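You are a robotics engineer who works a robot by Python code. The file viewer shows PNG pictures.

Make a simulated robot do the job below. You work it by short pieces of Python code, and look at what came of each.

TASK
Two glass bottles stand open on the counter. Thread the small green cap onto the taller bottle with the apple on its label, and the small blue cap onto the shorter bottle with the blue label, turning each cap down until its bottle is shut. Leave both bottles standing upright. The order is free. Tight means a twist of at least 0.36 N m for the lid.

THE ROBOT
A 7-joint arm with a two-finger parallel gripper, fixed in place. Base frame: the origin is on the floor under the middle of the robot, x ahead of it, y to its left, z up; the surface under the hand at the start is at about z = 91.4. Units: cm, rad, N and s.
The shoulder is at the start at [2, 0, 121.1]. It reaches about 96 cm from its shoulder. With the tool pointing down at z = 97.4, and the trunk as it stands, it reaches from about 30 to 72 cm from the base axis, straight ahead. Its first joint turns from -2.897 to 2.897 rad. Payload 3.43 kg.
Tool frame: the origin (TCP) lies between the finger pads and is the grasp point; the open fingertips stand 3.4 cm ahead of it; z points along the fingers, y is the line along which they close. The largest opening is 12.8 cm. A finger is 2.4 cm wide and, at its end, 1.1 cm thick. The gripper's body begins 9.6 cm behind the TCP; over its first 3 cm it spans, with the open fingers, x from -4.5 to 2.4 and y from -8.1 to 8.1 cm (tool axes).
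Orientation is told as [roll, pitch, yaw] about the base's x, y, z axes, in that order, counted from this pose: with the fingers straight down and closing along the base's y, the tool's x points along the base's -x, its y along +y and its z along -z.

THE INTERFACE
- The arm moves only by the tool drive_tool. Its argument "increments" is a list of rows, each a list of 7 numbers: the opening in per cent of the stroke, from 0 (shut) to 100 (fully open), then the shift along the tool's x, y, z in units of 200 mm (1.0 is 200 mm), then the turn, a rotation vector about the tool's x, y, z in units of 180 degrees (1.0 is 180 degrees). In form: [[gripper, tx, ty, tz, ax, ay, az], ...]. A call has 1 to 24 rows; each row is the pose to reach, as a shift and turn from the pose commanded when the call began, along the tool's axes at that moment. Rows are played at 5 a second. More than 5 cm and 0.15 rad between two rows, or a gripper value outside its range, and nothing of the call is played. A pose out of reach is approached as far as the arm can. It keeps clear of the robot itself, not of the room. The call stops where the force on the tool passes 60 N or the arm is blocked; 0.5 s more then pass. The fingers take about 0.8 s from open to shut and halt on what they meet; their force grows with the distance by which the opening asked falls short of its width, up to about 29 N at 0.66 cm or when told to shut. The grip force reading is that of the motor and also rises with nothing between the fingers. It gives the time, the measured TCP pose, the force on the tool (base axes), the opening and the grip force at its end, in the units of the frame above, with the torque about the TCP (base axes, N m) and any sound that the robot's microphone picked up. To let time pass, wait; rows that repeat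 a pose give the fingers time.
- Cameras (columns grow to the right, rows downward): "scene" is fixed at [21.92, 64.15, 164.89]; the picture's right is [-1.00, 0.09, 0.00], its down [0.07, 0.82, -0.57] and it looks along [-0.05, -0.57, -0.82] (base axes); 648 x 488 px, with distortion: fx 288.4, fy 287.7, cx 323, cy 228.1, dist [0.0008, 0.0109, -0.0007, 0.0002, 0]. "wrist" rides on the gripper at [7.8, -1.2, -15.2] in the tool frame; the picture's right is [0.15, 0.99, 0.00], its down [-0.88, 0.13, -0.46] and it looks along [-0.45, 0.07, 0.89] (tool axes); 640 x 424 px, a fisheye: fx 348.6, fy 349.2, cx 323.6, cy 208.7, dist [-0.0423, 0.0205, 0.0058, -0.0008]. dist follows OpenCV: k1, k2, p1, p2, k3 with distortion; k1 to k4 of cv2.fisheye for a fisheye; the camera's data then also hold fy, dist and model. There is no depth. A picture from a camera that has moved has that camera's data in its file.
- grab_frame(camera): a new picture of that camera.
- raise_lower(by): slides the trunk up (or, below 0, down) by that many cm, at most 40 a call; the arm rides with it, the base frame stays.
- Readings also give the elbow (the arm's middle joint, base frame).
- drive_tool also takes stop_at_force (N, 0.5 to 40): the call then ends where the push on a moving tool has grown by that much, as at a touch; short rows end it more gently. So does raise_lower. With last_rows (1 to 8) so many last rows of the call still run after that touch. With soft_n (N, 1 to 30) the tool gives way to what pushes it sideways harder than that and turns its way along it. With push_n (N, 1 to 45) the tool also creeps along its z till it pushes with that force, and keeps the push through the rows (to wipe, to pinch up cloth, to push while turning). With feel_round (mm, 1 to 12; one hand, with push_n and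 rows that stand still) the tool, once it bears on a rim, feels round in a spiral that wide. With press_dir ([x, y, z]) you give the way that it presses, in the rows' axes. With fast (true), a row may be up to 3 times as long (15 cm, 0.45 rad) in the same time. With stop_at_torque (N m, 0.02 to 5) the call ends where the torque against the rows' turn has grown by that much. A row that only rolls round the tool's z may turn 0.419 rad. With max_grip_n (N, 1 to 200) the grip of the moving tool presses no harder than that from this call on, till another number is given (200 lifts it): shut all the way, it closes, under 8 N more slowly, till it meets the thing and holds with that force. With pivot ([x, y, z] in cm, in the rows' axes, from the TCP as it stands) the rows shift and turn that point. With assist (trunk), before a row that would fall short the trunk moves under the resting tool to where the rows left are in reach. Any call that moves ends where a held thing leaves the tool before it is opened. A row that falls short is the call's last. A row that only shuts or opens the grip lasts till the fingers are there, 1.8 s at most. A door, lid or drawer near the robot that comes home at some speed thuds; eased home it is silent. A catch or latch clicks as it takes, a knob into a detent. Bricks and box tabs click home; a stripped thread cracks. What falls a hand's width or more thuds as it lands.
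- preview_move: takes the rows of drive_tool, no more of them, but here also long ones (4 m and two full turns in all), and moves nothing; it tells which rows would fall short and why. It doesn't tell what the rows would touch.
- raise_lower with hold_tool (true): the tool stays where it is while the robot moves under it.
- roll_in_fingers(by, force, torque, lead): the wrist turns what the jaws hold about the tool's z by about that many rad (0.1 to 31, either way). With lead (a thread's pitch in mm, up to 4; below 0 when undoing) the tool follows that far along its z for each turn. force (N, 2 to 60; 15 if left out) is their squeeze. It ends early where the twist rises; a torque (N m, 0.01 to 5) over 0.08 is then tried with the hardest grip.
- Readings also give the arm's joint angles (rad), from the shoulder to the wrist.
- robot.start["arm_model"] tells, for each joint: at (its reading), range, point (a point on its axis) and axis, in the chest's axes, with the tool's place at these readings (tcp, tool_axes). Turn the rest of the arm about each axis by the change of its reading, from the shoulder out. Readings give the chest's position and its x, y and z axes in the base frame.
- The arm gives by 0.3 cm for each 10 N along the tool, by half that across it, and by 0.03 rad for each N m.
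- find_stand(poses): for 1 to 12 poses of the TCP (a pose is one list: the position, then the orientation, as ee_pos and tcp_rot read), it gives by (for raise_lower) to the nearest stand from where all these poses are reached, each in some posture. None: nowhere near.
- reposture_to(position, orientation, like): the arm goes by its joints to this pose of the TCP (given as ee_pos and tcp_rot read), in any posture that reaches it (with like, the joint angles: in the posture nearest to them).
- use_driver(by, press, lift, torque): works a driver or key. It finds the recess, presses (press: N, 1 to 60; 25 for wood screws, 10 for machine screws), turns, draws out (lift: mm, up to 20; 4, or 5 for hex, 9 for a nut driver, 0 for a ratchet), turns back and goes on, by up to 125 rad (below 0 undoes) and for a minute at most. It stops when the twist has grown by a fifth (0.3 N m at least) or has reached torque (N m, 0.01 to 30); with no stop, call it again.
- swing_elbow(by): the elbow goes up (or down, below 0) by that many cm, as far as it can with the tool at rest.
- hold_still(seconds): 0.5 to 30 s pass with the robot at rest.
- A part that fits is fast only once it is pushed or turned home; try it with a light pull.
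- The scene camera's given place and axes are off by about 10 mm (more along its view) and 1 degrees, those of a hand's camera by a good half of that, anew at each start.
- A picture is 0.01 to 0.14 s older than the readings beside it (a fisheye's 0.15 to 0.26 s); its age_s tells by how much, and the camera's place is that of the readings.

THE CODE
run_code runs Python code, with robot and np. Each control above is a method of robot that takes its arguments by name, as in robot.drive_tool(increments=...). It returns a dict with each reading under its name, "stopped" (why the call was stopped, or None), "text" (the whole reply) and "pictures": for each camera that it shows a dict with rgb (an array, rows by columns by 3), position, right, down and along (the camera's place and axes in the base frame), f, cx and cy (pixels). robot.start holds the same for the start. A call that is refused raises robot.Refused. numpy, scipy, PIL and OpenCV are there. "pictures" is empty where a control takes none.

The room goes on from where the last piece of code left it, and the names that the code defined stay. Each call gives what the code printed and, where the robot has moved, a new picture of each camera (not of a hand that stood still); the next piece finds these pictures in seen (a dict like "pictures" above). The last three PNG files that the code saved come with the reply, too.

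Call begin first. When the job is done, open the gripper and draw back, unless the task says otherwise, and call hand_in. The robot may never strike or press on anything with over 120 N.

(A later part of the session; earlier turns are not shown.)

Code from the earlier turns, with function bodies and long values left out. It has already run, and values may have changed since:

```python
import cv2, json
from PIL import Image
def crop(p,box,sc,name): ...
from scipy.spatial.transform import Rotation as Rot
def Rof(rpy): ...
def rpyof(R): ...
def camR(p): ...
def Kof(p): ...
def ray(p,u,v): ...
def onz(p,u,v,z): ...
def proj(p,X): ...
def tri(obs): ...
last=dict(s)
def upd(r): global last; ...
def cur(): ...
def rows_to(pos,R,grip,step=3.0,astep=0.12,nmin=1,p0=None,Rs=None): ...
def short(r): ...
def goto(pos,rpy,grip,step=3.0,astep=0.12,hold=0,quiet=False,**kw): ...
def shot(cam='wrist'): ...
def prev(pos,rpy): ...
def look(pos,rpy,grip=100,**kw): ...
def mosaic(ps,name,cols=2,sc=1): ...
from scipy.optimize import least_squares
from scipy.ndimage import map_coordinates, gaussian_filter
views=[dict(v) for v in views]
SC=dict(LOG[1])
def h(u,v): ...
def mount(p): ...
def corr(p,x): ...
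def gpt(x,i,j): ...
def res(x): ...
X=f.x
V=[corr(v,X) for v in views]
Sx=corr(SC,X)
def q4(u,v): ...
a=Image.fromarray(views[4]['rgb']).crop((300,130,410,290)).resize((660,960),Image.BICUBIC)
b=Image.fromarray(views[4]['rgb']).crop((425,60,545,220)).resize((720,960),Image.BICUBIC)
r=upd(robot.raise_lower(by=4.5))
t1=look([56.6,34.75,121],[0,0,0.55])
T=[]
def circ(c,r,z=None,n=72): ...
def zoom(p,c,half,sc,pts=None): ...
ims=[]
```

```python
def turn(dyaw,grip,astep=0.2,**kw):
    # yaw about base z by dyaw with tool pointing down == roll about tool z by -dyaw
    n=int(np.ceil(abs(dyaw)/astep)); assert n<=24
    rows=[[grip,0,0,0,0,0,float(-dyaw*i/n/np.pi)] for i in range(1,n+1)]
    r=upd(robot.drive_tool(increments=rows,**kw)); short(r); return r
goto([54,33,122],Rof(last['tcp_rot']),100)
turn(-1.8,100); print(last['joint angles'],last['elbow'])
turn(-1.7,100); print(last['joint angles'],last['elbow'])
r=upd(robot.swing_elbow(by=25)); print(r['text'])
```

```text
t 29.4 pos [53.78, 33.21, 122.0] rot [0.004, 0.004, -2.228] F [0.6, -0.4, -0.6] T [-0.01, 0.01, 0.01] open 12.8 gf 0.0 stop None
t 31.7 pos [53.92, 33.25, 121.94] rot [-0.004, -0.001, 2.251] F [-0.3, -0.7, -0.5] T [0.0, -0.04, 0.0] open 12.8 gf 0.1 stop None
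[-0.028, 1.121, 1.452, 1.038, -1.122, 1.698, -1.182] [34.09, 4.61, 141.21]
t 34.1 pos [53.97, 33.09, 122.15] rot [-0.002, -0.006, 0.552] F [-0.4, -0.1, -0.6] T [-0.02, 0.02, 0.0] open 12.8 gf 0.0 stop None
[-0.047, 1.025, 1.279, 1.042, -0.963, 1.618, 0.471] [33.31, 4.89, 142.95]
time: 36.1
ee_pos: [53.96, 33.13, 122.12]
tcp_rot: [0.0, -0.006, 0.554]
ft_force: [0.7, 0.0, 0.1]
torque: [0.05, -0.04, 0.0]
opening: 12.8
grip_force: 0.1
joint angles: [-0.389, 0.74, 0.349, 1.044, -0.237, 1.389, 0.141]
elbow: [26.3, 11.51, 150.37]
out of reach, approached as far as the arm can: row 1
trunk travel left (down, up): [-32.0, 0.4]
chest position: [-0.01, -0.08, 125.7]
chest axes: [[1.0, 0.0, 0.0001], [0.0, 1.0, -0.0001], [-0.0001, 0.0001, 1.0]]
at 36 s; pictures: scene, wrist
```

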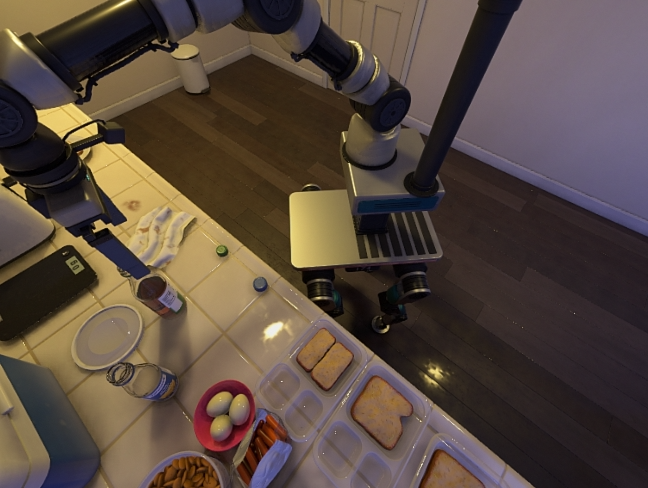

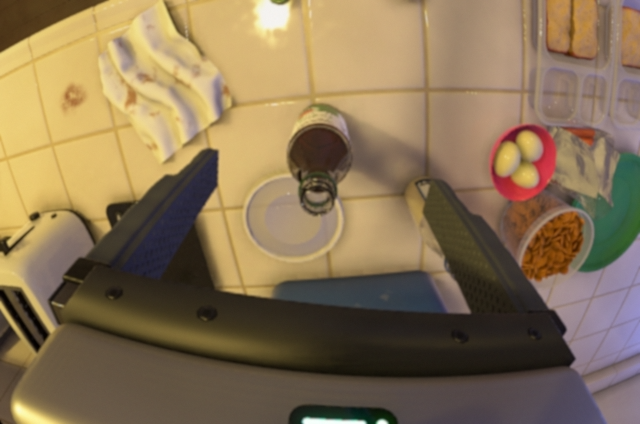

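```python
T=T[:3]
T.append(look([56.6,34.75,118.0],[0,0,-1.0],astep=0.14))
goto([52,28,120],[0,0,0.0],100)
goto([45.8,19.3,118],[0,0,0.4],100)
G=[]
G.append(look([45.8,19.3,106],[0,0,0.4]))
G.append(look([45.8,19.3,98.5],[0,0,0.4]))
print(last['text'])
mosaic([zoom(corr(g,X),proj(corr(g,X),[45.78,19.32,93.1])[0],40,7,[(proj(corr(g,X),circ([45.78,19.32,93.1],1.4)),(255,0,0))]) for g in G],'a.png')
```

```text
t 39.0 pos [56.6, 34.79, 117.93] rot [-0.006, 0.003, -1.002] F [0.4, 0.5, 0.1] T [0.02, 0.0, 0.01] open 12.8 gf 0.2 stop None
t 41.9 pos [51.91, 28.06, 119.91] rot [0.004, -0.003, -0.001] F [-0.2, 0.6, 0.9] T [0.01, 0.0, -0.01] open 12.8 gf 0.1 stop None
t 43.2 pos [45.82, 19.22, 118.19] rot [0.0, -0.005, 0.402] F [-0.2, 0.6, 0.1] T [0.01, 0.01, 0.02] open 12.8 gf 0.2 stop None
t 44.8 pos [45.63, 19.28, 105.94] rot [0.0, 0.005, 0.397] F [-0.5, 0.0, -0.1] T [0.01, -0.02, 0.02] open 12.8 gf 0.1 stop None
t 46.6 pos [45.61, 19.32, 98.49] rot [0.0, 0.005, 0.397] F [-0.1, -0.2, 0.0] T [0.02, 0.01, 0.0] open 12.8 gf 0.1 stop None
time: 47.2
ee_pos: [45.6, 19.31, 98.48]
tcp_rot: [0.0, 0.005, 0.397]
ft_force: [0.4, 1.3, 0.0]
mean force: [-0.13, 0.14, -0.15]
torque: [0.03, -0.03, -0.01]
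opening: 12.8
grip_force: 0.0
joint angles: [-0.239, 0.709, 0.222, 1.873, -0.26, 0.595, 0.229]
elbow: [27.28, 6.9, 150.85]
trunk travel left (down, up): [-32.0, 0.4]
chest position: [-0.0, -0.09, 125.75]
chest axes: [[1.0, 0.0, 0.0], [0.0, 1.0, 0.0], [0.0, 0.0, 1.0]]
at 47 s; pictures: scene, wrist, a.png
```

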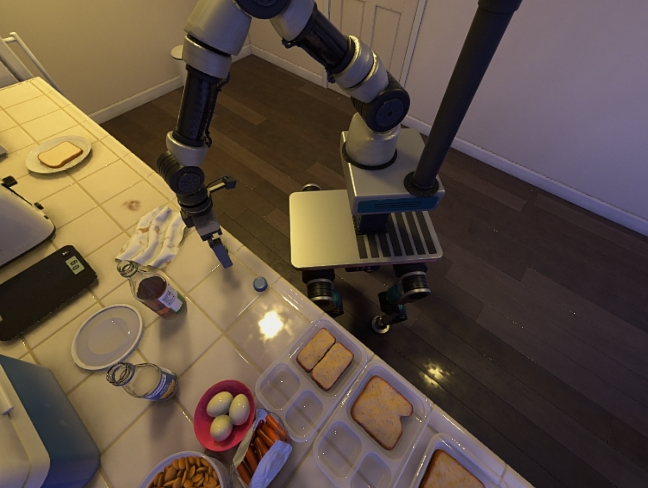

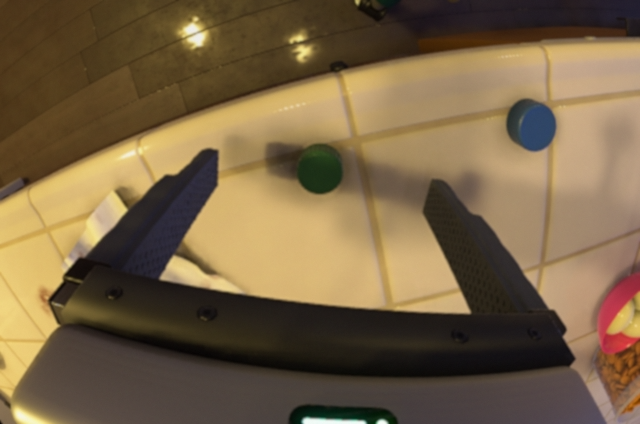

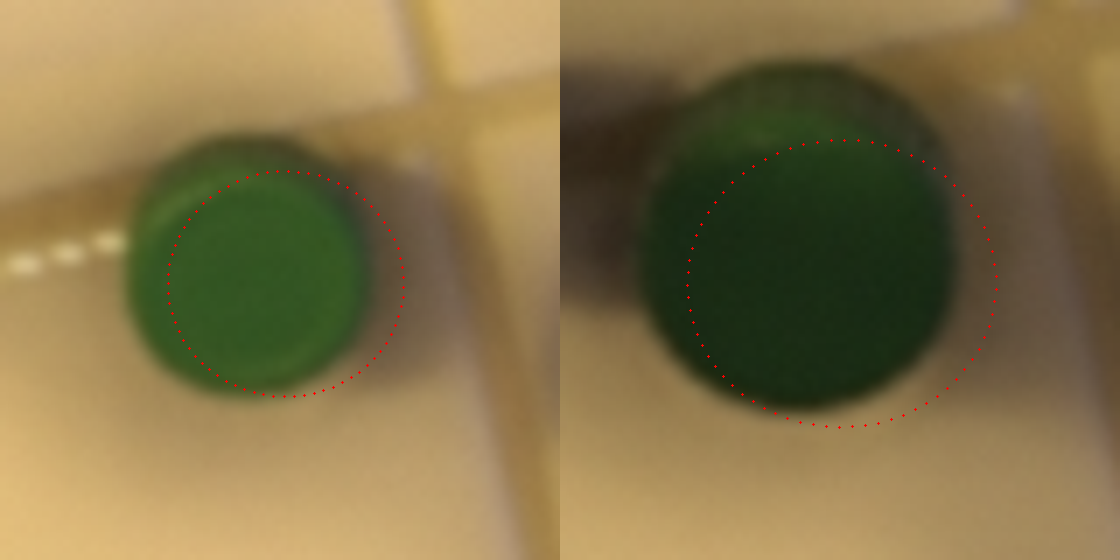

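```python
gm=np.zeros((424,640),np.uint8)
cv2.fillPoly(gm,[np.array([(0,330),(40,280),(75,248),(160,170),(205,142),(225,146),(225,190),(172,272),(300,296),(465,306),(416,212),(428,172),(452,176),(495,215),(570,305),(582,360),(640,424),(0,424)])],1)
def ridge_obs(p,x,rad=5):
    img=p['rgb'].astype(float); L=np.log(img[...,2]+8)+0.5*np.log(img[...,1]+8)
    L=gaussian_filter(L,0.7); out=[]
    Hh,Ww=L.shape
    for typ,rng in (('i',range(-3,4)),('j',range(0,4))):
        for k in rng:
            ts=np.arange(0,3.6,0.04) if typ=='i' else np.arange(-3.3,3.3,0.04)
            ts=ts[np.abs(ts-np.round(ts))>0.07]
            f=(lambda t:gpt(x,np.full(len(t),k),t)) if typ=='i' else (lambda t:gpt(x,t,np.full(len(t),k)))
            P=f(ts); Xc=(P-p['position'])@camR(p); ok=Xc[:,2]>0.45*np.linalg.norm(Xc,axis=1)
            if not ok.any(): continue
            ts=ts[ok];P=P[ok]
            uv=proj(p,P); uv2=proj(p,f(ts+0.01)); tg=uv2-uv; tg/=np.linalg.norm(tg,axis=1)[:,None]; nn=np.c_[-tg[:,1],tg[:,0]]
            for t,a,n,g,Pw in zip(ts,uv,nn,tg,P):
                if not(12<a[0]<Ww-12 and 12<a[1]<Hh-12): continue
                if p['model']=='fisheye' and gm[int(a[1]),int(a[0])]: continue
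                w=max(2.5,0.55*p['f']/np.linalg.norm(Pw-p['position']))
                ss=np.arange(-rad-w,rad+w+.01,0.25)
                prof=np.mean([map_coordinates(L,[a[1]+ss*n[1]+e*g[1],a[0]+ss*n[0]+e*g[0]],order=1) for e in (-2,-1,0,1,2)],0)
                m=int(round(w/0.25)); c=prof[m:-m]; l=prof[:-2*m]; r_=prof[2*m:]
                sc=(l+r_)/2-c; sc=gaussian_filter(sc,3); b=np.argmax(sc)
                if b<2 or b>len(sc)-3 or sc[b]<0.1 or sc[b]>0.9 or abs(l[b]-r_[b])>0.45*sc[b]: continue
                out.append((k if typ=='i' else t,t if typ=='i' else k,*(a+n*ss[m:-m][b]),*n))
    return np.array(out)
ALL=views+[t1]+T+G
Mnom=np.mean([mount(v)[0] for v in ALL],0); Rnom=Rot.from_matrix([mount(v)[1] for v in ALL]).mean().as_matrix(); print(Mnom,np.std([mount(v)[0] for v in ALL],0))
def setpose(p,pos,C):
    q=dict(p); q['position']=pos; q['right'],q['down'],q['along']=C.T; return q
# per view free pose against the grid
def fitview(p,x,it=2):
    q=p
    for rad in (6,3,2)[:it+1]:
        o=ridge_obs(q,x,rad); P=gpt(x,o[:,0],o[:,1])
        def mk(d): return setpose(p,p['position']+d[:3],Rot.from_rotvec(d[3:]).as_matrix()@camR(p))
        def rs(d): return np.r_[((proj(mk(d),P)-o[:,2:4])*o[:,4:6]).sum(1),d[:3]/0.5*.3,d[3:]/0.02*.3]
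        f=least_squares(rs,np.zeros(6),loss='cauchy',f_scale=0.5); q=mk(f.x)
    return q,o,f
OB=[]
for v in ALL+[SC]:
    q,o,f=fitview(corr(v,X),X); OB.append(o); print(len(o),f.x,np.median(np.abs(f.fun)))
im=ALL[-2]['rgb'].copy()
for a in OB[-3]: cv2.circle(im,(int(a[2]),int(a[3])),1,(255,0,0),-1)
im2=ALL[6]['rgb'].copy()
for a in OB[6]: cv2.circle(im2,(int(a[2]),int(a[3])),1,(255,0,0),-1)
mosaic([im,im2],'a.png')
```

```text
[  7.801  -1.13  -15.111] [0.102 0.124 0.078]
210 [ 0.494  0.14  -0.388 -0.001  0.001 -0.002] 0.1383096106113733
295 [ 0.106  0.35  -0.24  -0.003 -0.001 -0.001] 0.13509470268024615
352 [-0.183  0.254 -0.082 -0.003 -0.002 -0.001] 0.19847110139666835
252 [-0.306 -0.131 -0.139  0.002 -0.006  0.   ] 0.10068494626769445
197 [ 0.503  0.178 -0.001 -0.004  0.008 -0.003] 0.13036558970710316
344 [-0.233  0.476 -0.086 -0.007 -0.002  0.   ] 0.154655104510854
321 [-0.353  0.307 -0.009 -0.006 -0.003 -0.003] 0.14516115378975222
185 [-0.731 -0.251  0.022  0.002 -0.007 -0.001] 0.1586226037763645
253 [ 0.199 -0.305 -0.08   0.004  0.005 -0.002] 0.15659422902980655
115 [ 0.291 -0.008  0.131  0.001  0.008 -0.001] 0.09454630289725184
181 [-0.314  0.513  0.212 -0.001 -0.006 -0.002] 0.0991380119122701
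129 [-0.048  0.556  0.266 -0.004 -0.003 -0.   ] 0.13184215762102366
337 [ 0.906 -0.547 -0.617  0.001  0.01   0.007] 0.008392008790505563
at 47 s; pictures: a.png
```

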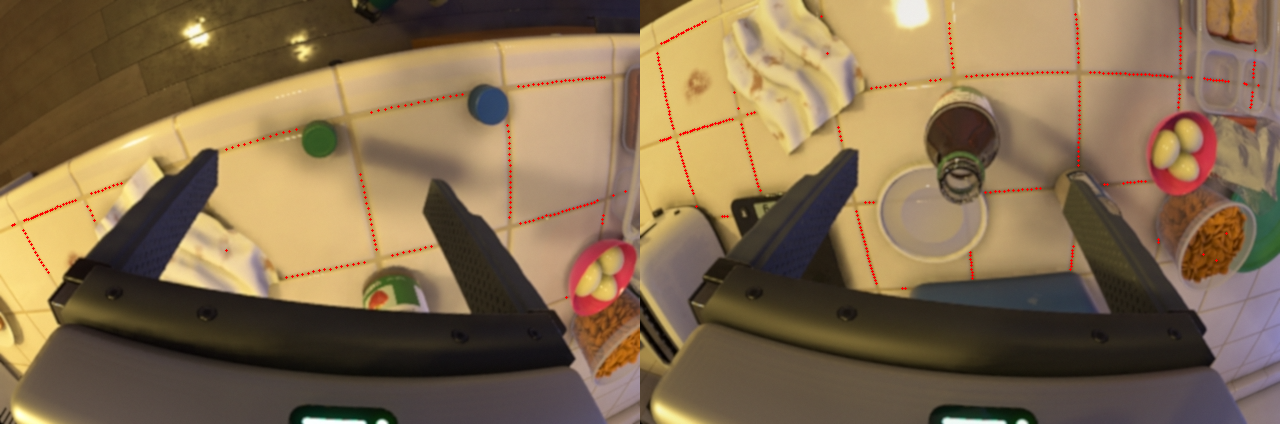

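```python
def ortho(C): U,_,Vt=np.linalg.svd(C); return U@Vt
def tool_from_cam(p):
    R=ortho(camR(p))@Rnom.T; return p['position']-R@Mnom,R
def tool_from_ee(p): return p['ee'],Rof(p['rot'])
def BA(src,ALL,OB,sp=0.1,sr=0.003):
    n=len(ALL); base=[src(v) for v in ALL]
    def cams(y):
        m=Mnom+y[:3]; Rm=Rnom@Rot.from_rotvec(y[3:6]).as_matrix(); out=[]
        for k,v in enumerate(ALL):
            d=y[17+6*k:23+6*k]; t=base[k][0]+d[:3]; R=Rot.from_rotvec(d[3:]).as_matrix()@base[k][1]
            out.append(setpose(v,t+R@m,R@Rm))
        return out
    def rs(y):
        o=[]
        for q,ob in zip(cams(y)+[corr(SC,y)],OB):
            e=((proj(q,gpt(y,ob[:,0],ob[:,1]))-ob[:,2:4])*ob[:,4:6]).sum(1)/0.4
            o.append(np.sign(e)*np.sqrt(np.log1p(e*e)))
        d=y[17:].reshape(-1,6); o+= [(d[:,:3]/sp).ravel(),(d[:,3:]/sr).ravel(),y[6:9]/1,y[9:12]/.02]
        return np.concatenate(o)
    y0=np.r_[np.zeros(6),X[6:],np.zeros(6*n)]
    f=least_squares(rs,y0,x_scale='jac'); return f,cams(f.x)
for src in (tool_from_cam,tool_from_ee):
    f,C=BA(src,ALL,OB); d=f.x[17:].reshape(-1,6)
    print(src.__name__,f.cost,f.x[:17],Mnom+f.x[:3]); print(d.std(0)); print(np.c_[d[:,:3],d[:,3:]*100])
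    if src is tool_from_cam: fc,Cc=f,C
    else: fe,Ce=f,C
```

```text
tool_from_cam 411.2576675676547 [ 0.065  0.13  -0.645 -0.001 -0.005  0.007 -0.097 -0.265  0.192  0.003
  0.016 -0.01  43.188 42.534  0.781 15.567 91.371] [  7.866  -1.    -15.756]
[0.07  0.047 0.048 0.001 0.002 0.001]
[[-0.04   0.012 -0.009  0.341  0.07  -0.124]
 [ 0.015 -0.04  -0.055  0.153 -0.005  0.081]
 [ 0.031  0.025  0.018  0.14  -0.026  0.02 ]
 [ 0.09  -0.045 -0.019  0.14  -0.051  0.135]
 [ 0.067 -0.05   0.041  0.067  0.342 -0.132]
 [ 0.068  0.112 -0.049 -0.162 -0.014  0.15 ]
 [-0.009 -0.038 -0.007 -0.083 -0.058 -0.164]
 [-0.117 -0.015  0.01  -0.024 -0.145  0.025]
 [ 0.015  0.07  -0.068  0.021  0.146 -0.059]
 [-0.014 -0.012  0.084  0.171  0.22   0.04 ]
 [-0.149 -0.008  0.086  0.263 -0.229 -0.075]
 [ 0.042 -0.007 -0.031  0.101 -0.113  0.102]]
tool_from_ee 409.7057336606918 [ 0.018  0.068 -0.647 -0.001 -0.004  0.006 -0.177 -0.327  0.22   0.003
  0.015 -0.011 43.293 42.481  0.782 15.571 91.365] [  7.819  -1.062 -15.758]
[0.047 0.06  0.054 0.001 0.002 0.001]
[[ 0.031 -0.003  0.033  0.232 -0.202 -0.051]
 [-0.013  0.004 -0.     0.045 -0.115 -0.097]
 [ 0.045  0.01  -0.087  0.128  0.065 -0.035]
 [-0.011 -0.026  0.045  0.09   0.08  -0.014]
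 [ 0.093 -0.089  0.051 -0.142  0.18   0.147]
 [-0.036  0.054 -0.065 -0.043  0.099 -0.006]
 [-0.026  0.063 -0.007 -0.157  0.132 -0.055]
 [ 0.049 -0.081  0.108  0.034 -0.33   0.074]
 [-0.067  0.089  0.028  0.11  -0.029 -0.124]
 [-0.016 -0.01  -0.033  0.217  0.129  0.034]
 [-0.072  0.08  -0.014  0.205 -0.272  0.045]
 [ 0.02  -0.085 -0.058  0.101 -0.055  0.08 ]]
at 47 s; pictures: none, as the robot has not moved
```

```python
def tool_avg(p):
    a,Ra=tool_from_cam(p); b,Rb=tool_from_ee(p)
    return (a+b)/2,Rot.from_matrix([Ra,Rb]).mean().as_matrix()
f,C=BA(tool_avg,ALL,OB,sp=0.06,sr=0.002); Y=f.x.copy(); print(f.cost,Y[:17],Y[17:].reshape(-1,6).std(0))
Mc=Mnom+Y[:3]; Rc=Rnom@Rot.from_rotvec(Y[3:6]).as_matrix()
def cam(p):
    t,R=tool_avg(p); return setpose(p,t+R@Mc,R@Rc)
def toolcam(p): return setpose(p,Mc,Rc)
def refine(p):
    # tool pose refined on the grid
    t0,Rt=tool_avg(p); q=cam(p)
    def mk(d):
        R=Rot.from_rotvec(d[3:]).as_matrix()@Rt; return setpose(p,t0+d[:3]+R@Mc,R@Rc)
    for rad in (4,2):
        o=ridge_obs(q,Y,rad); P=gpt(Y,o[:,0],o[:,1])
        def rs(d):
            e=((proj(mk(d),P)-o[:,2:4])*o[:,4:6]).sum(1)/0.4
            return np.r_[np.sign(e)*np.sqrt(np.log1p(e*e)),d[:3]/0.07,d[3:]/0.002]
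        d=least_squares(rs,np.zeros(6),x_scale='jac').x; q=mk(d)
    q['tcp']=t0+d[:3]; q['R']=Rot.from_rotvec(d[3:]).as_matrix()@Rt; q['n']=len(o); return q
Sx=corr(SC,Y)
CT=C[6:10]; CG=C[10:12]
def z8(u,v,k): # from earlier mosaic
    return (325-35+((u%560)+.5)/8-.5, 178-35+((v%560)+.5)/8-.5)
m=tri([(CT[0],*z8(249,340,0)),(CT[1],*z8(837,309,0)),(CT[2],*z8(280,842,0)),(C[4],*h(726,520)),(C[2],*h(448,392))]); print(m)
mt=m[0]
mosaic([zoom(p,(325,178),35,8,[(proj(p,circ(mt,1.28)),(255,0,0)),(proj(p,circ(mt,1.5,mt[2]-1.6)),(0,255,255))]) for p in CT],'a.png')
g=tri([(C[3],*h(704,28)),(C[1],247.5,123),(Sx,*q4(647,199))]);print(g)
b=tri([(C[3],*h(811,233)),(C[4],*h(499,100)),(Sx,*q4(800,335))]);print(b)
ms=tri([(C[2],*h(757,548)),(C[4],*h(1032,295)),(Sx,*q4(228,695))]);print(ms)
mosaic([zoom(p,proj(p,g[0])[0],40,7,[(proj(p,circ(g[0],1.45)),(255,0,0)),(proj(p,circ(g[0],1.45,91.4)),(0,255,255))]) for p in CG]+[zoom(p,proj(p,b[0])[0],40,7,[(proj(p,circ(b[0],1.75)),(255,0,0)),(proj(p,circ(b[0],1.75,91.4)),(0,255,255))]) for p in CG],'b.png')
tc=toolcam(G[-1])
tips=np.array([[x,y,3.4] for x in np.linspace(-1.2,1.2,7) for y in (-6.4,6.4)])
mosaic([zoom(tc,(210,160),40,7,[(proj(tc,tips),(255,0,0))]),zoom(tc,(435,195),40,7,[(proj(tc,tips),(255,0,0))])],'c.png')
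```

```text
415.4483523753189 [ 0.044  0.09  -0.571 -0.001 -0.004  0.006 -0.126 -0.265  0.27   0.003
  0.015 -0.011 43.238 42.499  0.782 15.572 91.284] [0.037 0.041 0.034 0.001 0.001 0.001]
(array([ 56.659,  34.859, 114.557]), [array([-0.5, -1.1]), array([-0.6, -0.2]), array([-1.6, -0.4]), array([0.2, 0.4]), array([-0.5,  0.2])])
(array([45.887, 19.256, 92.922]), [array([-0.2,  0.1]), array([-0. , -0.1]), array([ 0. , -0.1])])
(array([34.712, 30.557, 92.629]), [array([-0.2, -0.1]), array([ 0.1, -0.3]), array([-0. , -0.1])])
(array([ 54.792,  53.025, 110.074]), [array([-0.5,  1.1]), array([-0.2, -0.1]), array([ 0.8, -0.1])])
at 47 s; pictures: a.png, b.png, c.png
```

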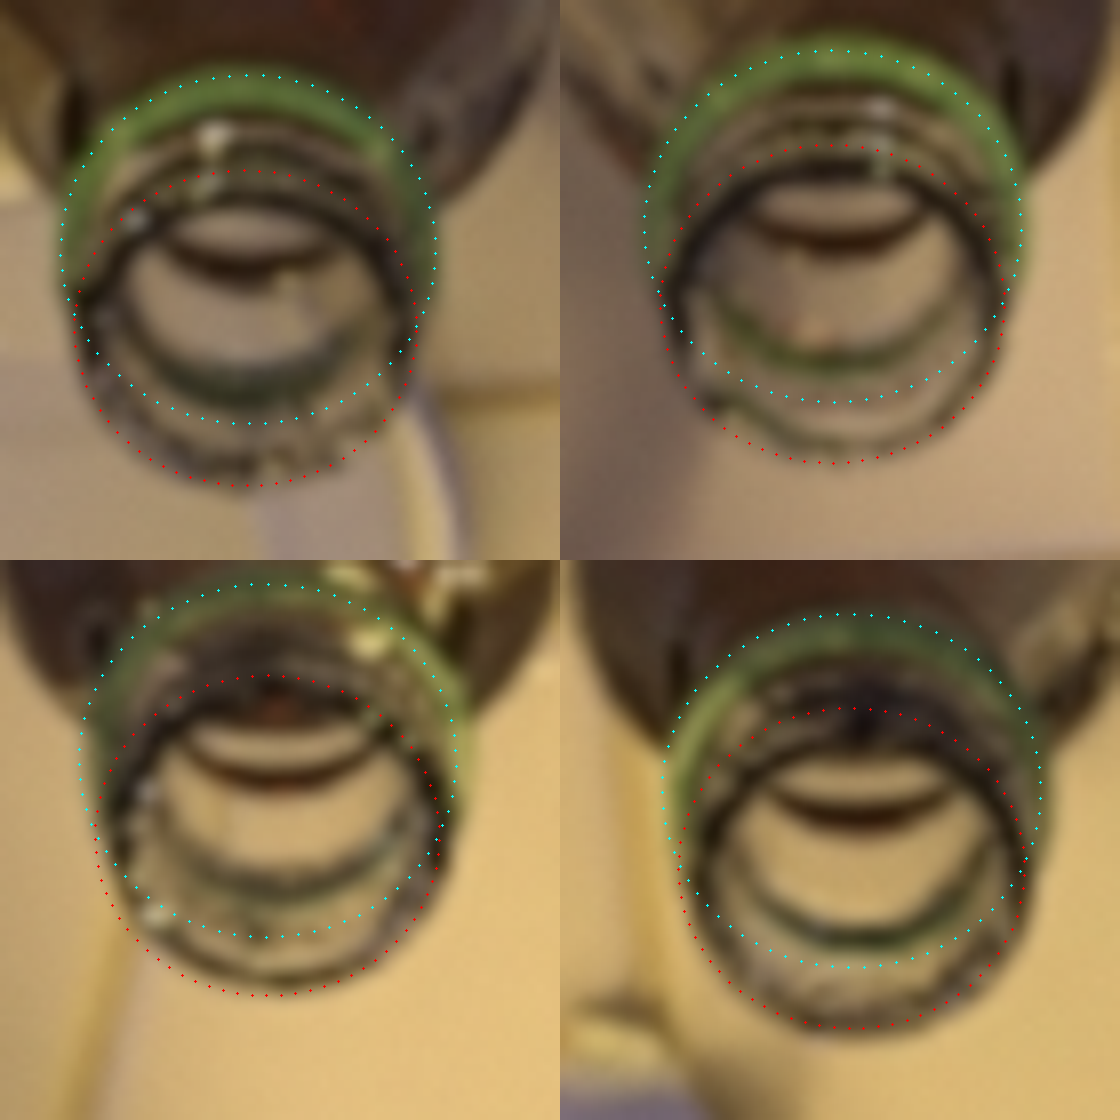

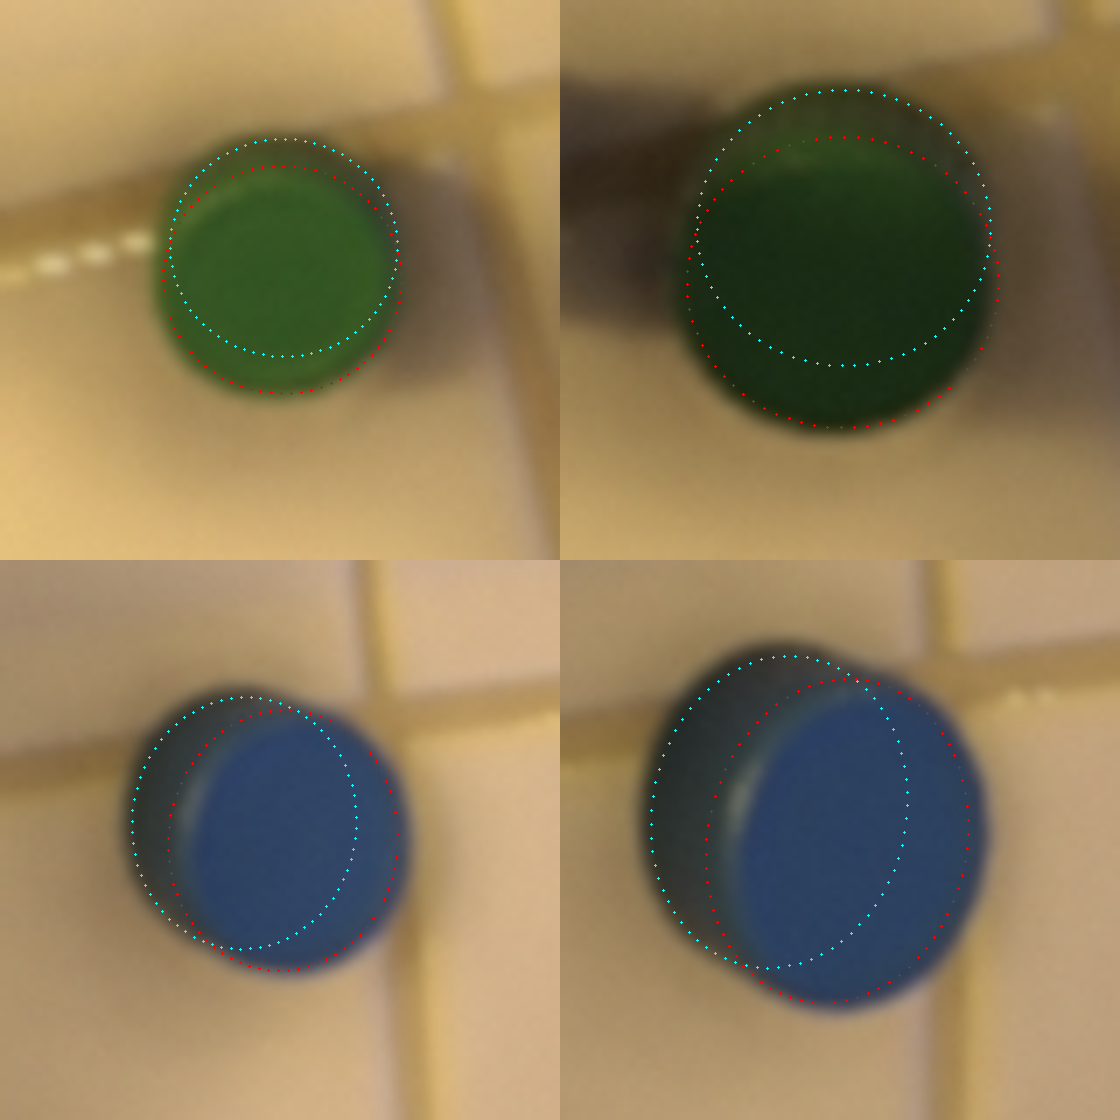

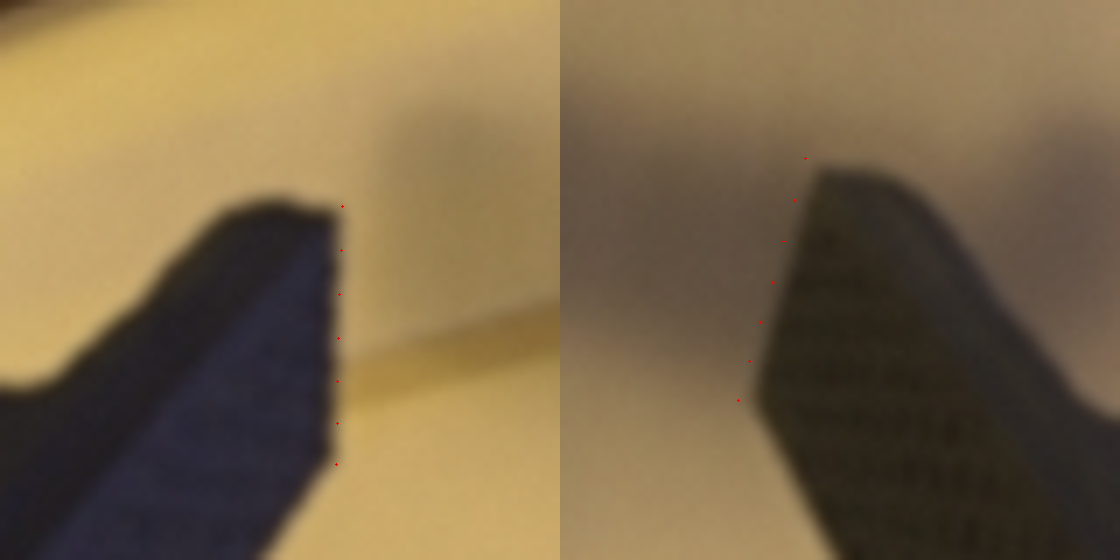

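```python
def rel(d=(0,0,0),grip=100,rv=(0,0,0),step=2.0,astep=0.12,hold=0,nmin=1,quiet=False,**kw):
    # shift d and turn rv given in base axes, relative to the commanded pose
    _,R=cur(); dt=R.T@np.array(d,float); rt=R.T@np.array(rv,float)
    n=int(max(nmin,np.ceil(np.linalg.norm(dt)/step),np.ceil(np.linalg.norm(rt)/astep)))
    rows=[[float(grip),*map(float,dt*i/n/20),*map(float,rt*i/n/np.pi)] for i in range(1,n+1)]
    rows+= [rows[-1]]*hold
    r=upd(robot.drive_tool(increments=rows,**kw))
    if not quiet: short(r)
    return r
def snap(t=0.5):
    upd(robot.hold_still(seconds=t)); return shot()
goto([45.87,19.2,96.2],[0,0,0.4],50,hold=2)
g1=snap(); q=refine(g1); print(q['tcp'],rpyof(q['R']),q['n'])
r=rel([0,0,-2],50,step=0.15,stop_at_force=3)
g2=snap(); print(last['mean force']); q2=refine(g2); print(q2['tcp'],rpyof(q2['R']),q2['n'],tool_avg(g2)[0])
mosaic([zoom(p,(325,180),70,5,[(proj(p,circ([45.87,19.2,93],1.5)),(255,0,0)),(proj(p,circ([45.87,19.2,91.3],1.5)),(0,255,255))]) for p in (q,q2)],'a.png')
```

```text
t 48.0 pos [45.9, 19.1, 96.3] rot [-0.003, 0.002, 0.399] F [-0.5, -0.2, 0.1] T [0.02, -0.03, -0.01] open 6.43 gf 0.1 stop None
[45.908 19.079 96.24 ] [-0.002  0.002  0.398] 83
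t 51.5 pos [46.08, 19.29, 94.87] rot [-0.001, 0.002, 0.399] F [0.9, -0.4, 0.5] T [0.06, 0.03, 0.0] open 6.43 gf 0.1 stop stopped in row 13: the force on the tool changed by as much as was asked; the commanded pose now lies on the row's line, as far along as the tool got
[-0.03, -0.6, 0.46]
[46.076 19.166 94.807] [-0.002  0.002  0.399] 72 [46.141 19.285 94.785]
at 52 s; pictures: scene, wrist, a.png
```

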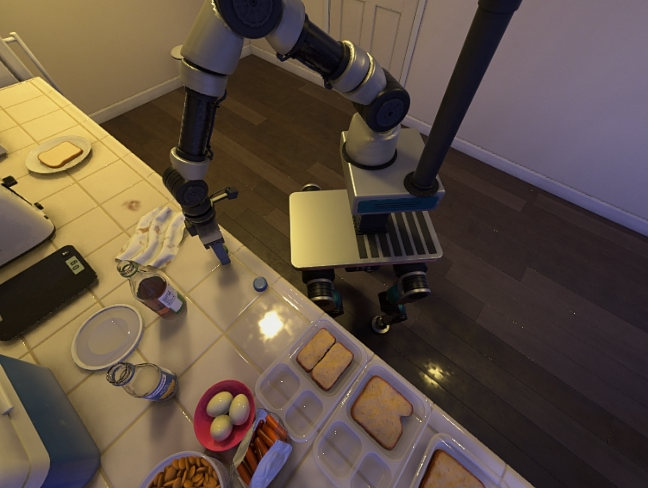

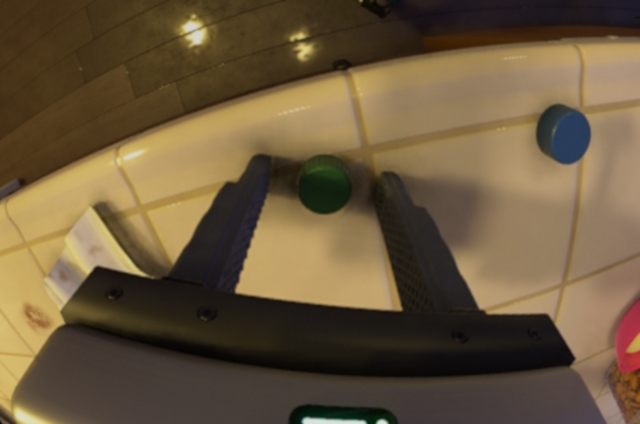

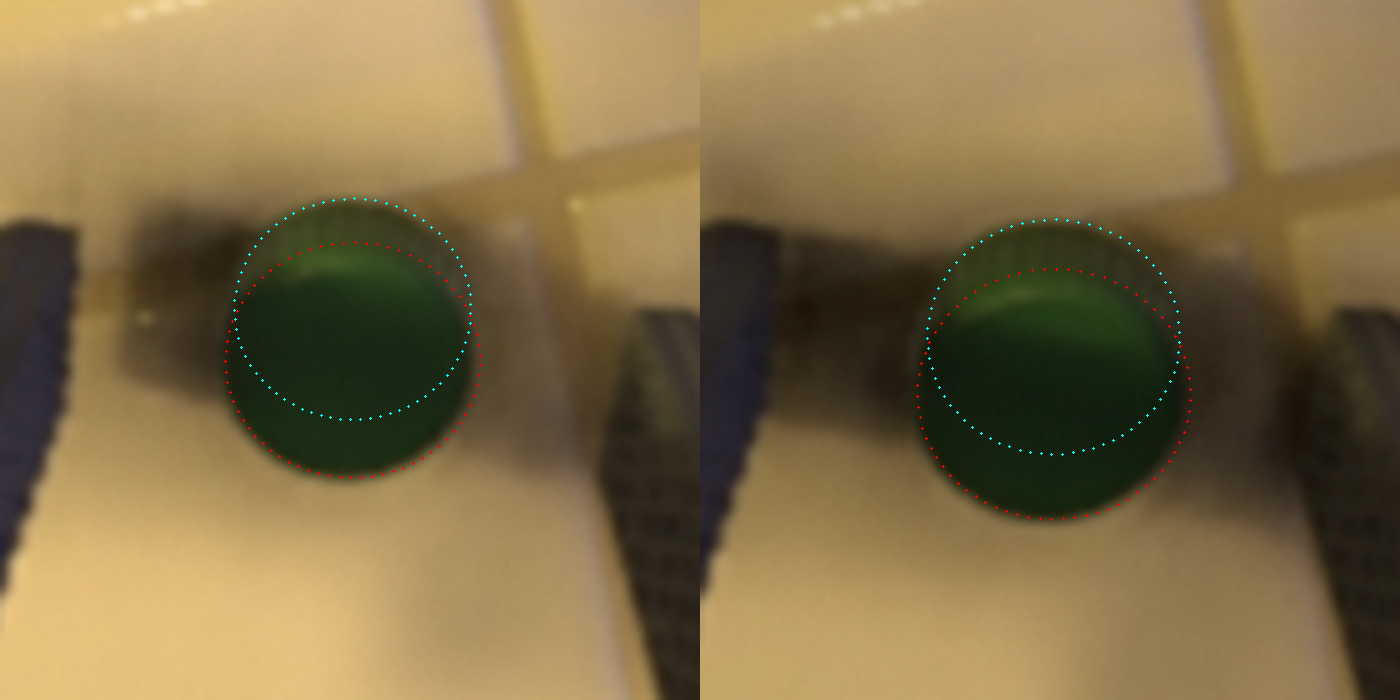

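```python
def cyl_sil(p,c,r,z0,z1,n=120):
    P=np.vstack([proj(p,circ(c,r,z0,n)),proj(p,circ(c,r,z1,n))]); return P
def support(P,ang):
    D=np.c_[np.cos(ang),np.sin(ang)]; return (P@D.T).max(0)
def edge_pts(p,P0,feat,rad=3.5):
    hull=cv2.convexHull(P0.astype(np.float32))[:,0].astype(float); c=hull.mean(0); out=[]
    F=gaussian_filter(feat,0.6)
    for a in np.linspace(0,2*np.pi,72,endpoint=False):
        n=np.array([np.cos(a),np.sin(a)]); b=P0[np.argmax(P0@n)]
        ss=np.arange(-rad,rad+.01,0.1); t=np.array([-n[1],n[0]])
        pr=np.mean([map_coordinates(F,[b[1]+ss*n[1]+e*t[1],b[0]+ss*n[0]+e*t[0]],order=3) for e in (-1,0,1)],0)
        g=-np.gradient(pr); k=np.argmax(g)
        if 2<k<len(ss)-3: out.append((a,*(b+n*ss[k]),g[k]))
    return np.array(out)
def greenf(p): I=p['rgb'].astype(float); return (I[...,1]-I[...,0])-0.3*I[...,0]
def bluef(p): I=p['rgb'].astype(float); return (I[...,2]-I[...,0])-0.3*I[...,0]
def fit_cap(ps,c,r,z0,z1,ff,free='xy'):
    x=np.array([c[0],c[1],r,z0,z1],float); idx={'xy':[0,1],'xyr':[0,1,2],'all':[0,1,2,4]}[free]
    for it in range(2):
        E=[edge_pts(p,cyl_sil(p,x,x[2],x[3],x[4]),ff(p),4 if it==0 else 2.5) for p in ps]
        def rs(d):
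            y=x.copy(); y[idx]=d
            return np.concatenate([support(cyl_sil(p,y,y[2],y[3],y[4]),e[:,0])-(e[:,1]*np.cos(e[:,0])+e[:,2]*np.sin(e[:,0])) for p,e in zip(ps,E)])
        f=least_squares(rs,x[idx],loss='cauchy',f_scale=0.5); x[idx]=f.x
    return x,np.median(np.abs(f.fun))
print(fit_cap([q,q2,*CG],[45.88,19.17],1.5,91.4,93,greenf,'all'))
print(fit_cap([q,q2,*CG],[34.7,30.55],1.8,91.4,92.9,bluef,'all'))
rel([-0.2,0,0.2],50,hold=2)
g3=snap(); q3=refine(g3); print(q3['tcp'])
print(fit_cap([toolcam(g3)],[0,0],1.47,3.6,2.0,greenf,'xyr'))
```

```text
(array([45.862, 19.126,  1.474, 91.4  , 93.156]), np.float64(0.21249813866302247))
(array([34.708, 30.405,  1.783, 91.4  , 93.098]), np.float64(0.2029873217774707))
t 52.7 pos [45.94, 19.04, 94.98] rot [-0.003, 0.002, 0.399] F [-0.6, -0.1, 0.2] T [-0.01, -0.02, 0.03] open 6.43 gf 0.1 stop None
[45.923 19.112 94.984]
(array([-0.004,  0.011,  1.506,  3.6  ,  2.   ]), np.float64(0.23526831538026727))
at 53 s; pictures: scene, wrist
```

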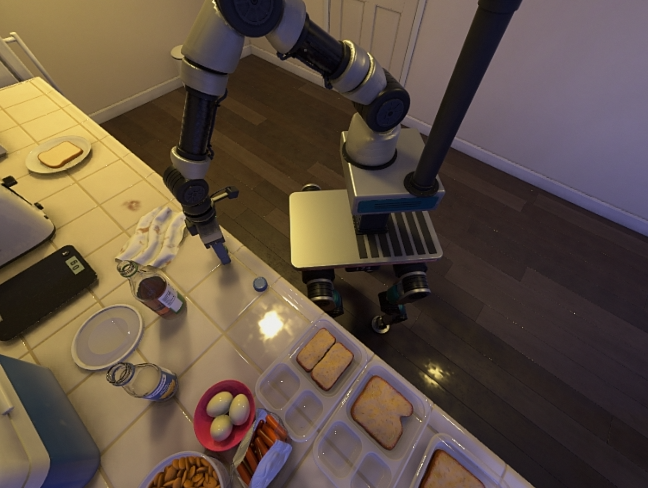

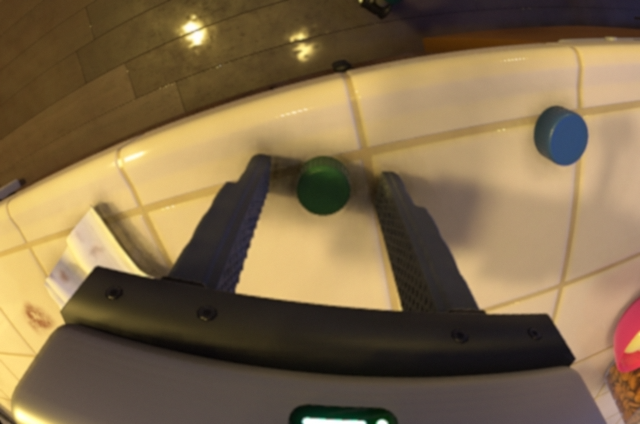

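```python
def grip(vals,**kw):
    r=upd(robot.drive_tool(increments=[[float(v),0,0,0,0,0,0] for v in vals],**kw)); short(r); return r
grip([35,28,25,22,18,10,0,0])
g4=snap(); print(last['mean force'],fit_cap([toolcam(g4)],[0,0],1.47,3.58,1.85,greenf,'xy'))
rel([0,0,4],0,step=1,hold=2)
g5=snap(); print(last['mean force'],fit_cap([toolcam(g5)],[0,0],1.47,3.58,1.85,greenf,'xy'))
mosaic([zoom(p,(325,180),50,6,[(proj(p,circ([0,0,1.85],1.47)),(255,0,0)),(proj(p,circ([0,0,3.58],1.47)),(0,255,255))]) for p in (toolcam(g4),toolcam(g5))],'a.png')
```

```text
t 55.4 pos [45.95, 19.07, 95.01] rot [-0.003, 0.002, 0.399] F [0.2, 0.8, -0.1] T [-0.02, -0.01, 0.0] open 3.07 gf 28.4 stop None
[0.29, -0.04, -0.04] (array([0.034, 0.032, 1.47 , 3.58 , 1.85 ]), np.float64(0.31714894452235853))
t 57.5 pos [45.83, 19.24, 98.99] rot [-0.003, 0.002, 0.399] F [0.2, -0.4, 0.2] T [0.01, 0.02, -0.02] open 3.07 gf 28.5 stop None
[-0.39, -0.59, -0.41] (array([0.035, 0.045, 1.47 , 3.58 , 1.85 ]), np.float64(0.21216792196806722))
at 58 s; pictures: scene, wrist, a.png
```

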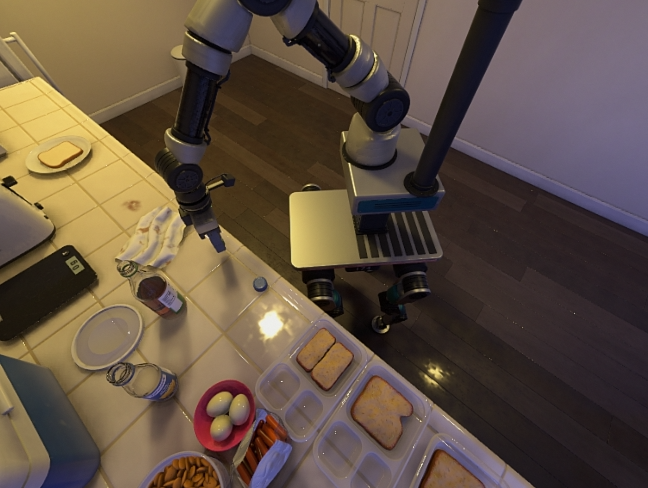

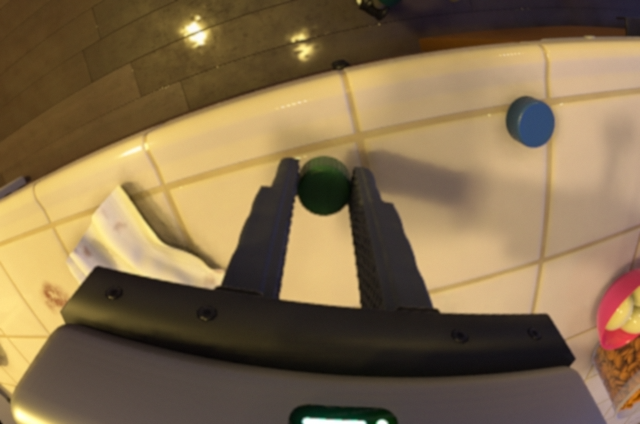

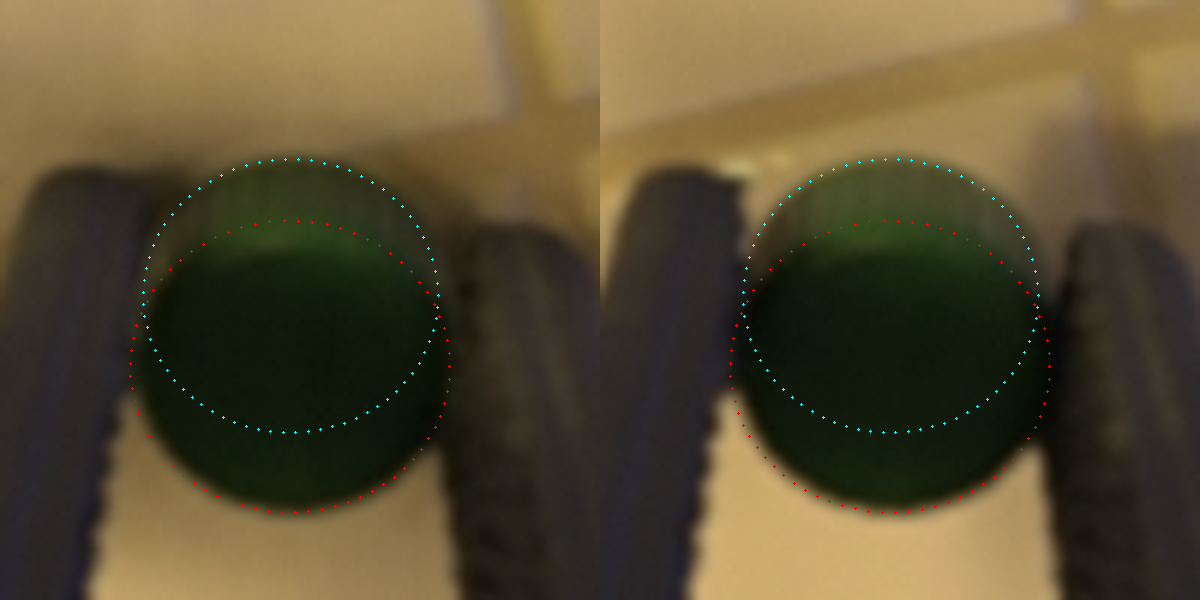

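```python
goto([46,21,121],[0,0,0.4],0)
goto([52,30,121],[0,0,1.6],0)
goto([56.66,34.86,120.3],[0,0,2.7],0,hold=2)
print(last['joint angles'],last['elbow'])
def showmouth(p,m,r=1.28,rr=1.5,dz=1.6,name='a.png'):
    q=refine(p); print('tcp',q['tcp'],rpyof(q['R']),q['n'])
    im=zoom(q,(325,175),55,8,[(proj(q,circ(m,r)),(255,0,0)),(proj(q,circ(m,rr,m[2]-dz)),(0,255,255))])
    Image.fromarray(im).save(name); return q
a1=snap(); qa=showmouth(a1,mt)
```

```text
t 60.2 pos [46.01, 20.9, 120.93] rot [-0.003, 0.002, 0.399] F [-0.2, 0.4, -0.6] T [0.0, 0.0, 0.0] open 3.07 gf 28.7 stop None
t 63.1 pos [52.03, 30.11, 121.16] rot [-0.002, -0.004, 1.604] F [-0.3, 0.5, -0.3] T [-0.01, 0.03, 0.02] open 3.07 gf 28.4 stop None
t 65.9 pos [56.62, 34.66, 120.4] rot [-0.001, -0.001, 2.699] F [-0.1, 0.3, 1.2] T [0.01, -0.04, -0.01] open 3.07 gf 28.3 stop None
[-0.295, 0.929, 0.679, 0.855, -0.527, 1.492, -1.909] [30.38, 10.89, 145.11]
tcp [ 56.538  34.788 120.367] [-0.001 -0.001  2.698] 159
at 66 s; pictures: scene, wrist, a.png
```

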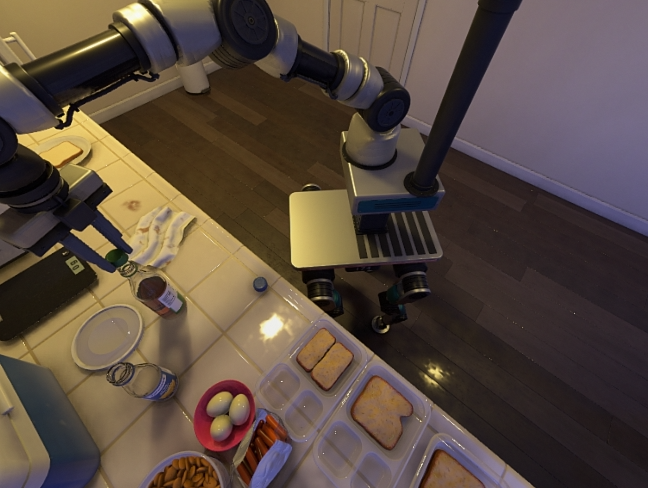

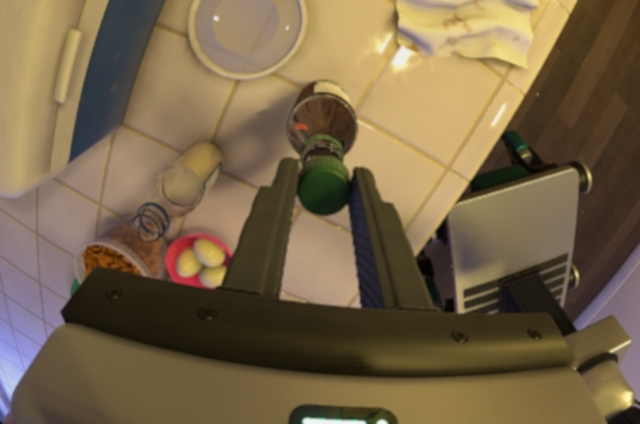

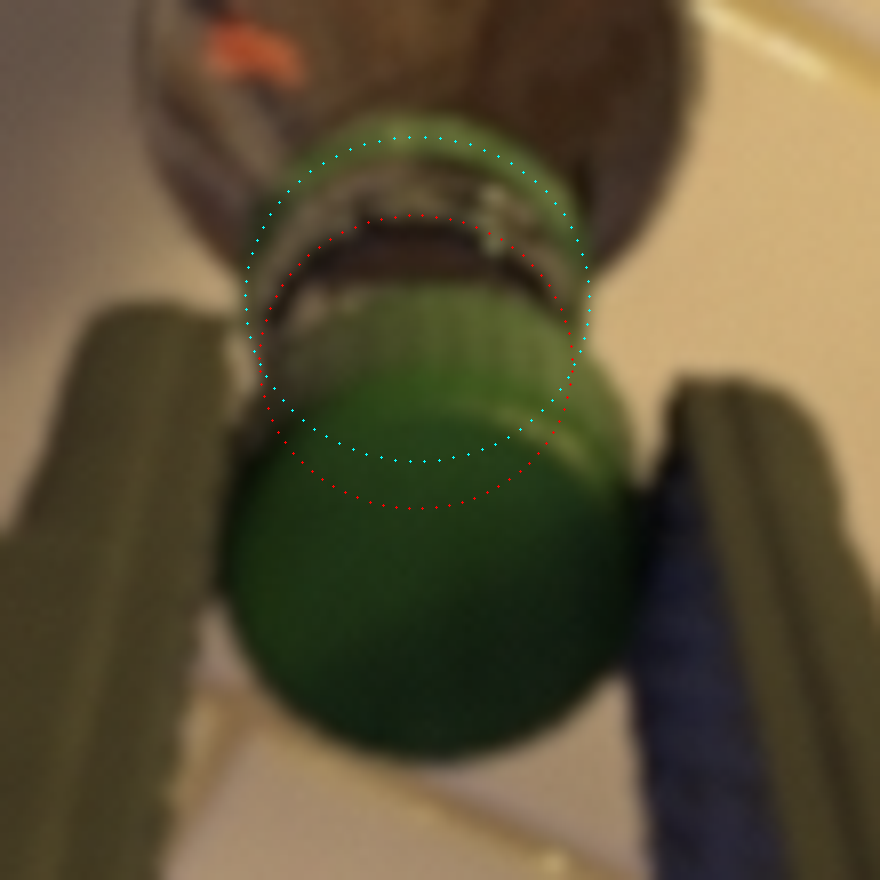

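```python
def ringfeat(p): I=p['rgb'].astype(float); return I[...,1]-0.6*I[...,0]-0.4*I[...,2]+0.15*I[...,1]
def fit_ring(ps,x,idx,ff=ringfeat,amax=1.5):
    x=np.array(x,float)
    for it in range(3):
        E=[]
        for p in ps:
            e=edge_pts(p,proj(p,circ(x,x[3],x[2],180)),ff(p),4 if it==0 else 2.5)
            e=e[np.abs(e[:,0]-1.5*np.pi-0.05)<amax]; E.append(e)
        def rs(d):
            y=x.copy(); y[idx]=d
            return np.concatenate([support(proj(p,circ(y,y[3],y[2],180)),e[:,0])-(e[:,1]*np.cos(e[:,0])+e[:,2]*np.sin(e[:,0])) for p,e in zip(ps,E)])
        f=least_squares(rs,x[idx],loss='cauchy',f_scale=0.5); x[idx]=f.x
    return x,np.median(np.abs(f.fun))
ring,e=fit_ring(CT+[qa,C[5]],[56.66,34.86,112.7,1.52],[0,1,2,3]); print(ring,e)
for p in CT+[qa,C[5]]: print(fit_ring([p],ring,[0,1]))
def offs(p,ringz,rr,ff=ringfeat,guess=None):
    t,R=tool_avg(p); q=setpose(p,t+R@Mc,R@Rc)
    x,e=fit_ring([q],[*(t[:2] if guess is None else guess),ringz,rr],[0,1],ff)
    capc=t+R@np.array([0.03,0.03,3.6])
    return x[:2]-capc[:2],e,t,q,x
print(offs(a1,ring[2],ring[3])[:3])
```

```text
[ 56.723  34.842 112.894   1.567] 0.4026418530826952
(array([ 56.707,  34.867, 112.894,   1.567]), np.float64(0.19595600721474682))
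(array([ 56.636,  34.81 , 112.894,   1.567]), np.float64(0.09418239151241892))
(array([ 56.759,  34.866, 112.894,   1.567]), np.float64(0.5379564459929043))
(array([ 56.762,  34.829, 112.894,   1.567]), np.float64(0.21481393887735578))
(array([ 56.746,  34.838, 112.894,   1.567]), np.float64(0.10121260678198496))
(array([ 56.683,  34.866, 112.894,   1.567]), np.float64(0.09309210598917161))
(array([0.197, 0.088]), np.float64(0.10053869484654143), array([ 56.55 ,  34.71 , 120.347]))
at 66 s; pictures: none, as the robot has not moved
```

```python
rel([0.19,0.08,-1.5],0,step=0.5,hold=2)
a2=snap(1.0); print(last['mean force'],last['torque']); o=offs(a2,ring[2],ring[3]); print(o[:3]); qa=showmouth(a2,[*ring[:2],114.6],rr=ring[3],dz=114.6-ring[2])
```

```text
t 67.7 pos [56.7, 34.75, 118.85] rot [-0.001, -0.001, 2.699] F [-0.4, 0.4, -0.3] T [0.01, -0.03, -0.02] open 3.07 gf 28.9 stop None
[0.29, 0.19, -0.02] [0.0, -0.02, 0.0]
(array([-0.009, -0.028]), np.float64(0.20304584719391805), array([ 56.655,  34.795, 118.842]))
tcp [ 56.68   34.894 118.856] [-0.002  0.001  2.697] 155
at 69 s; pictures: scene, wrist, a.png
```

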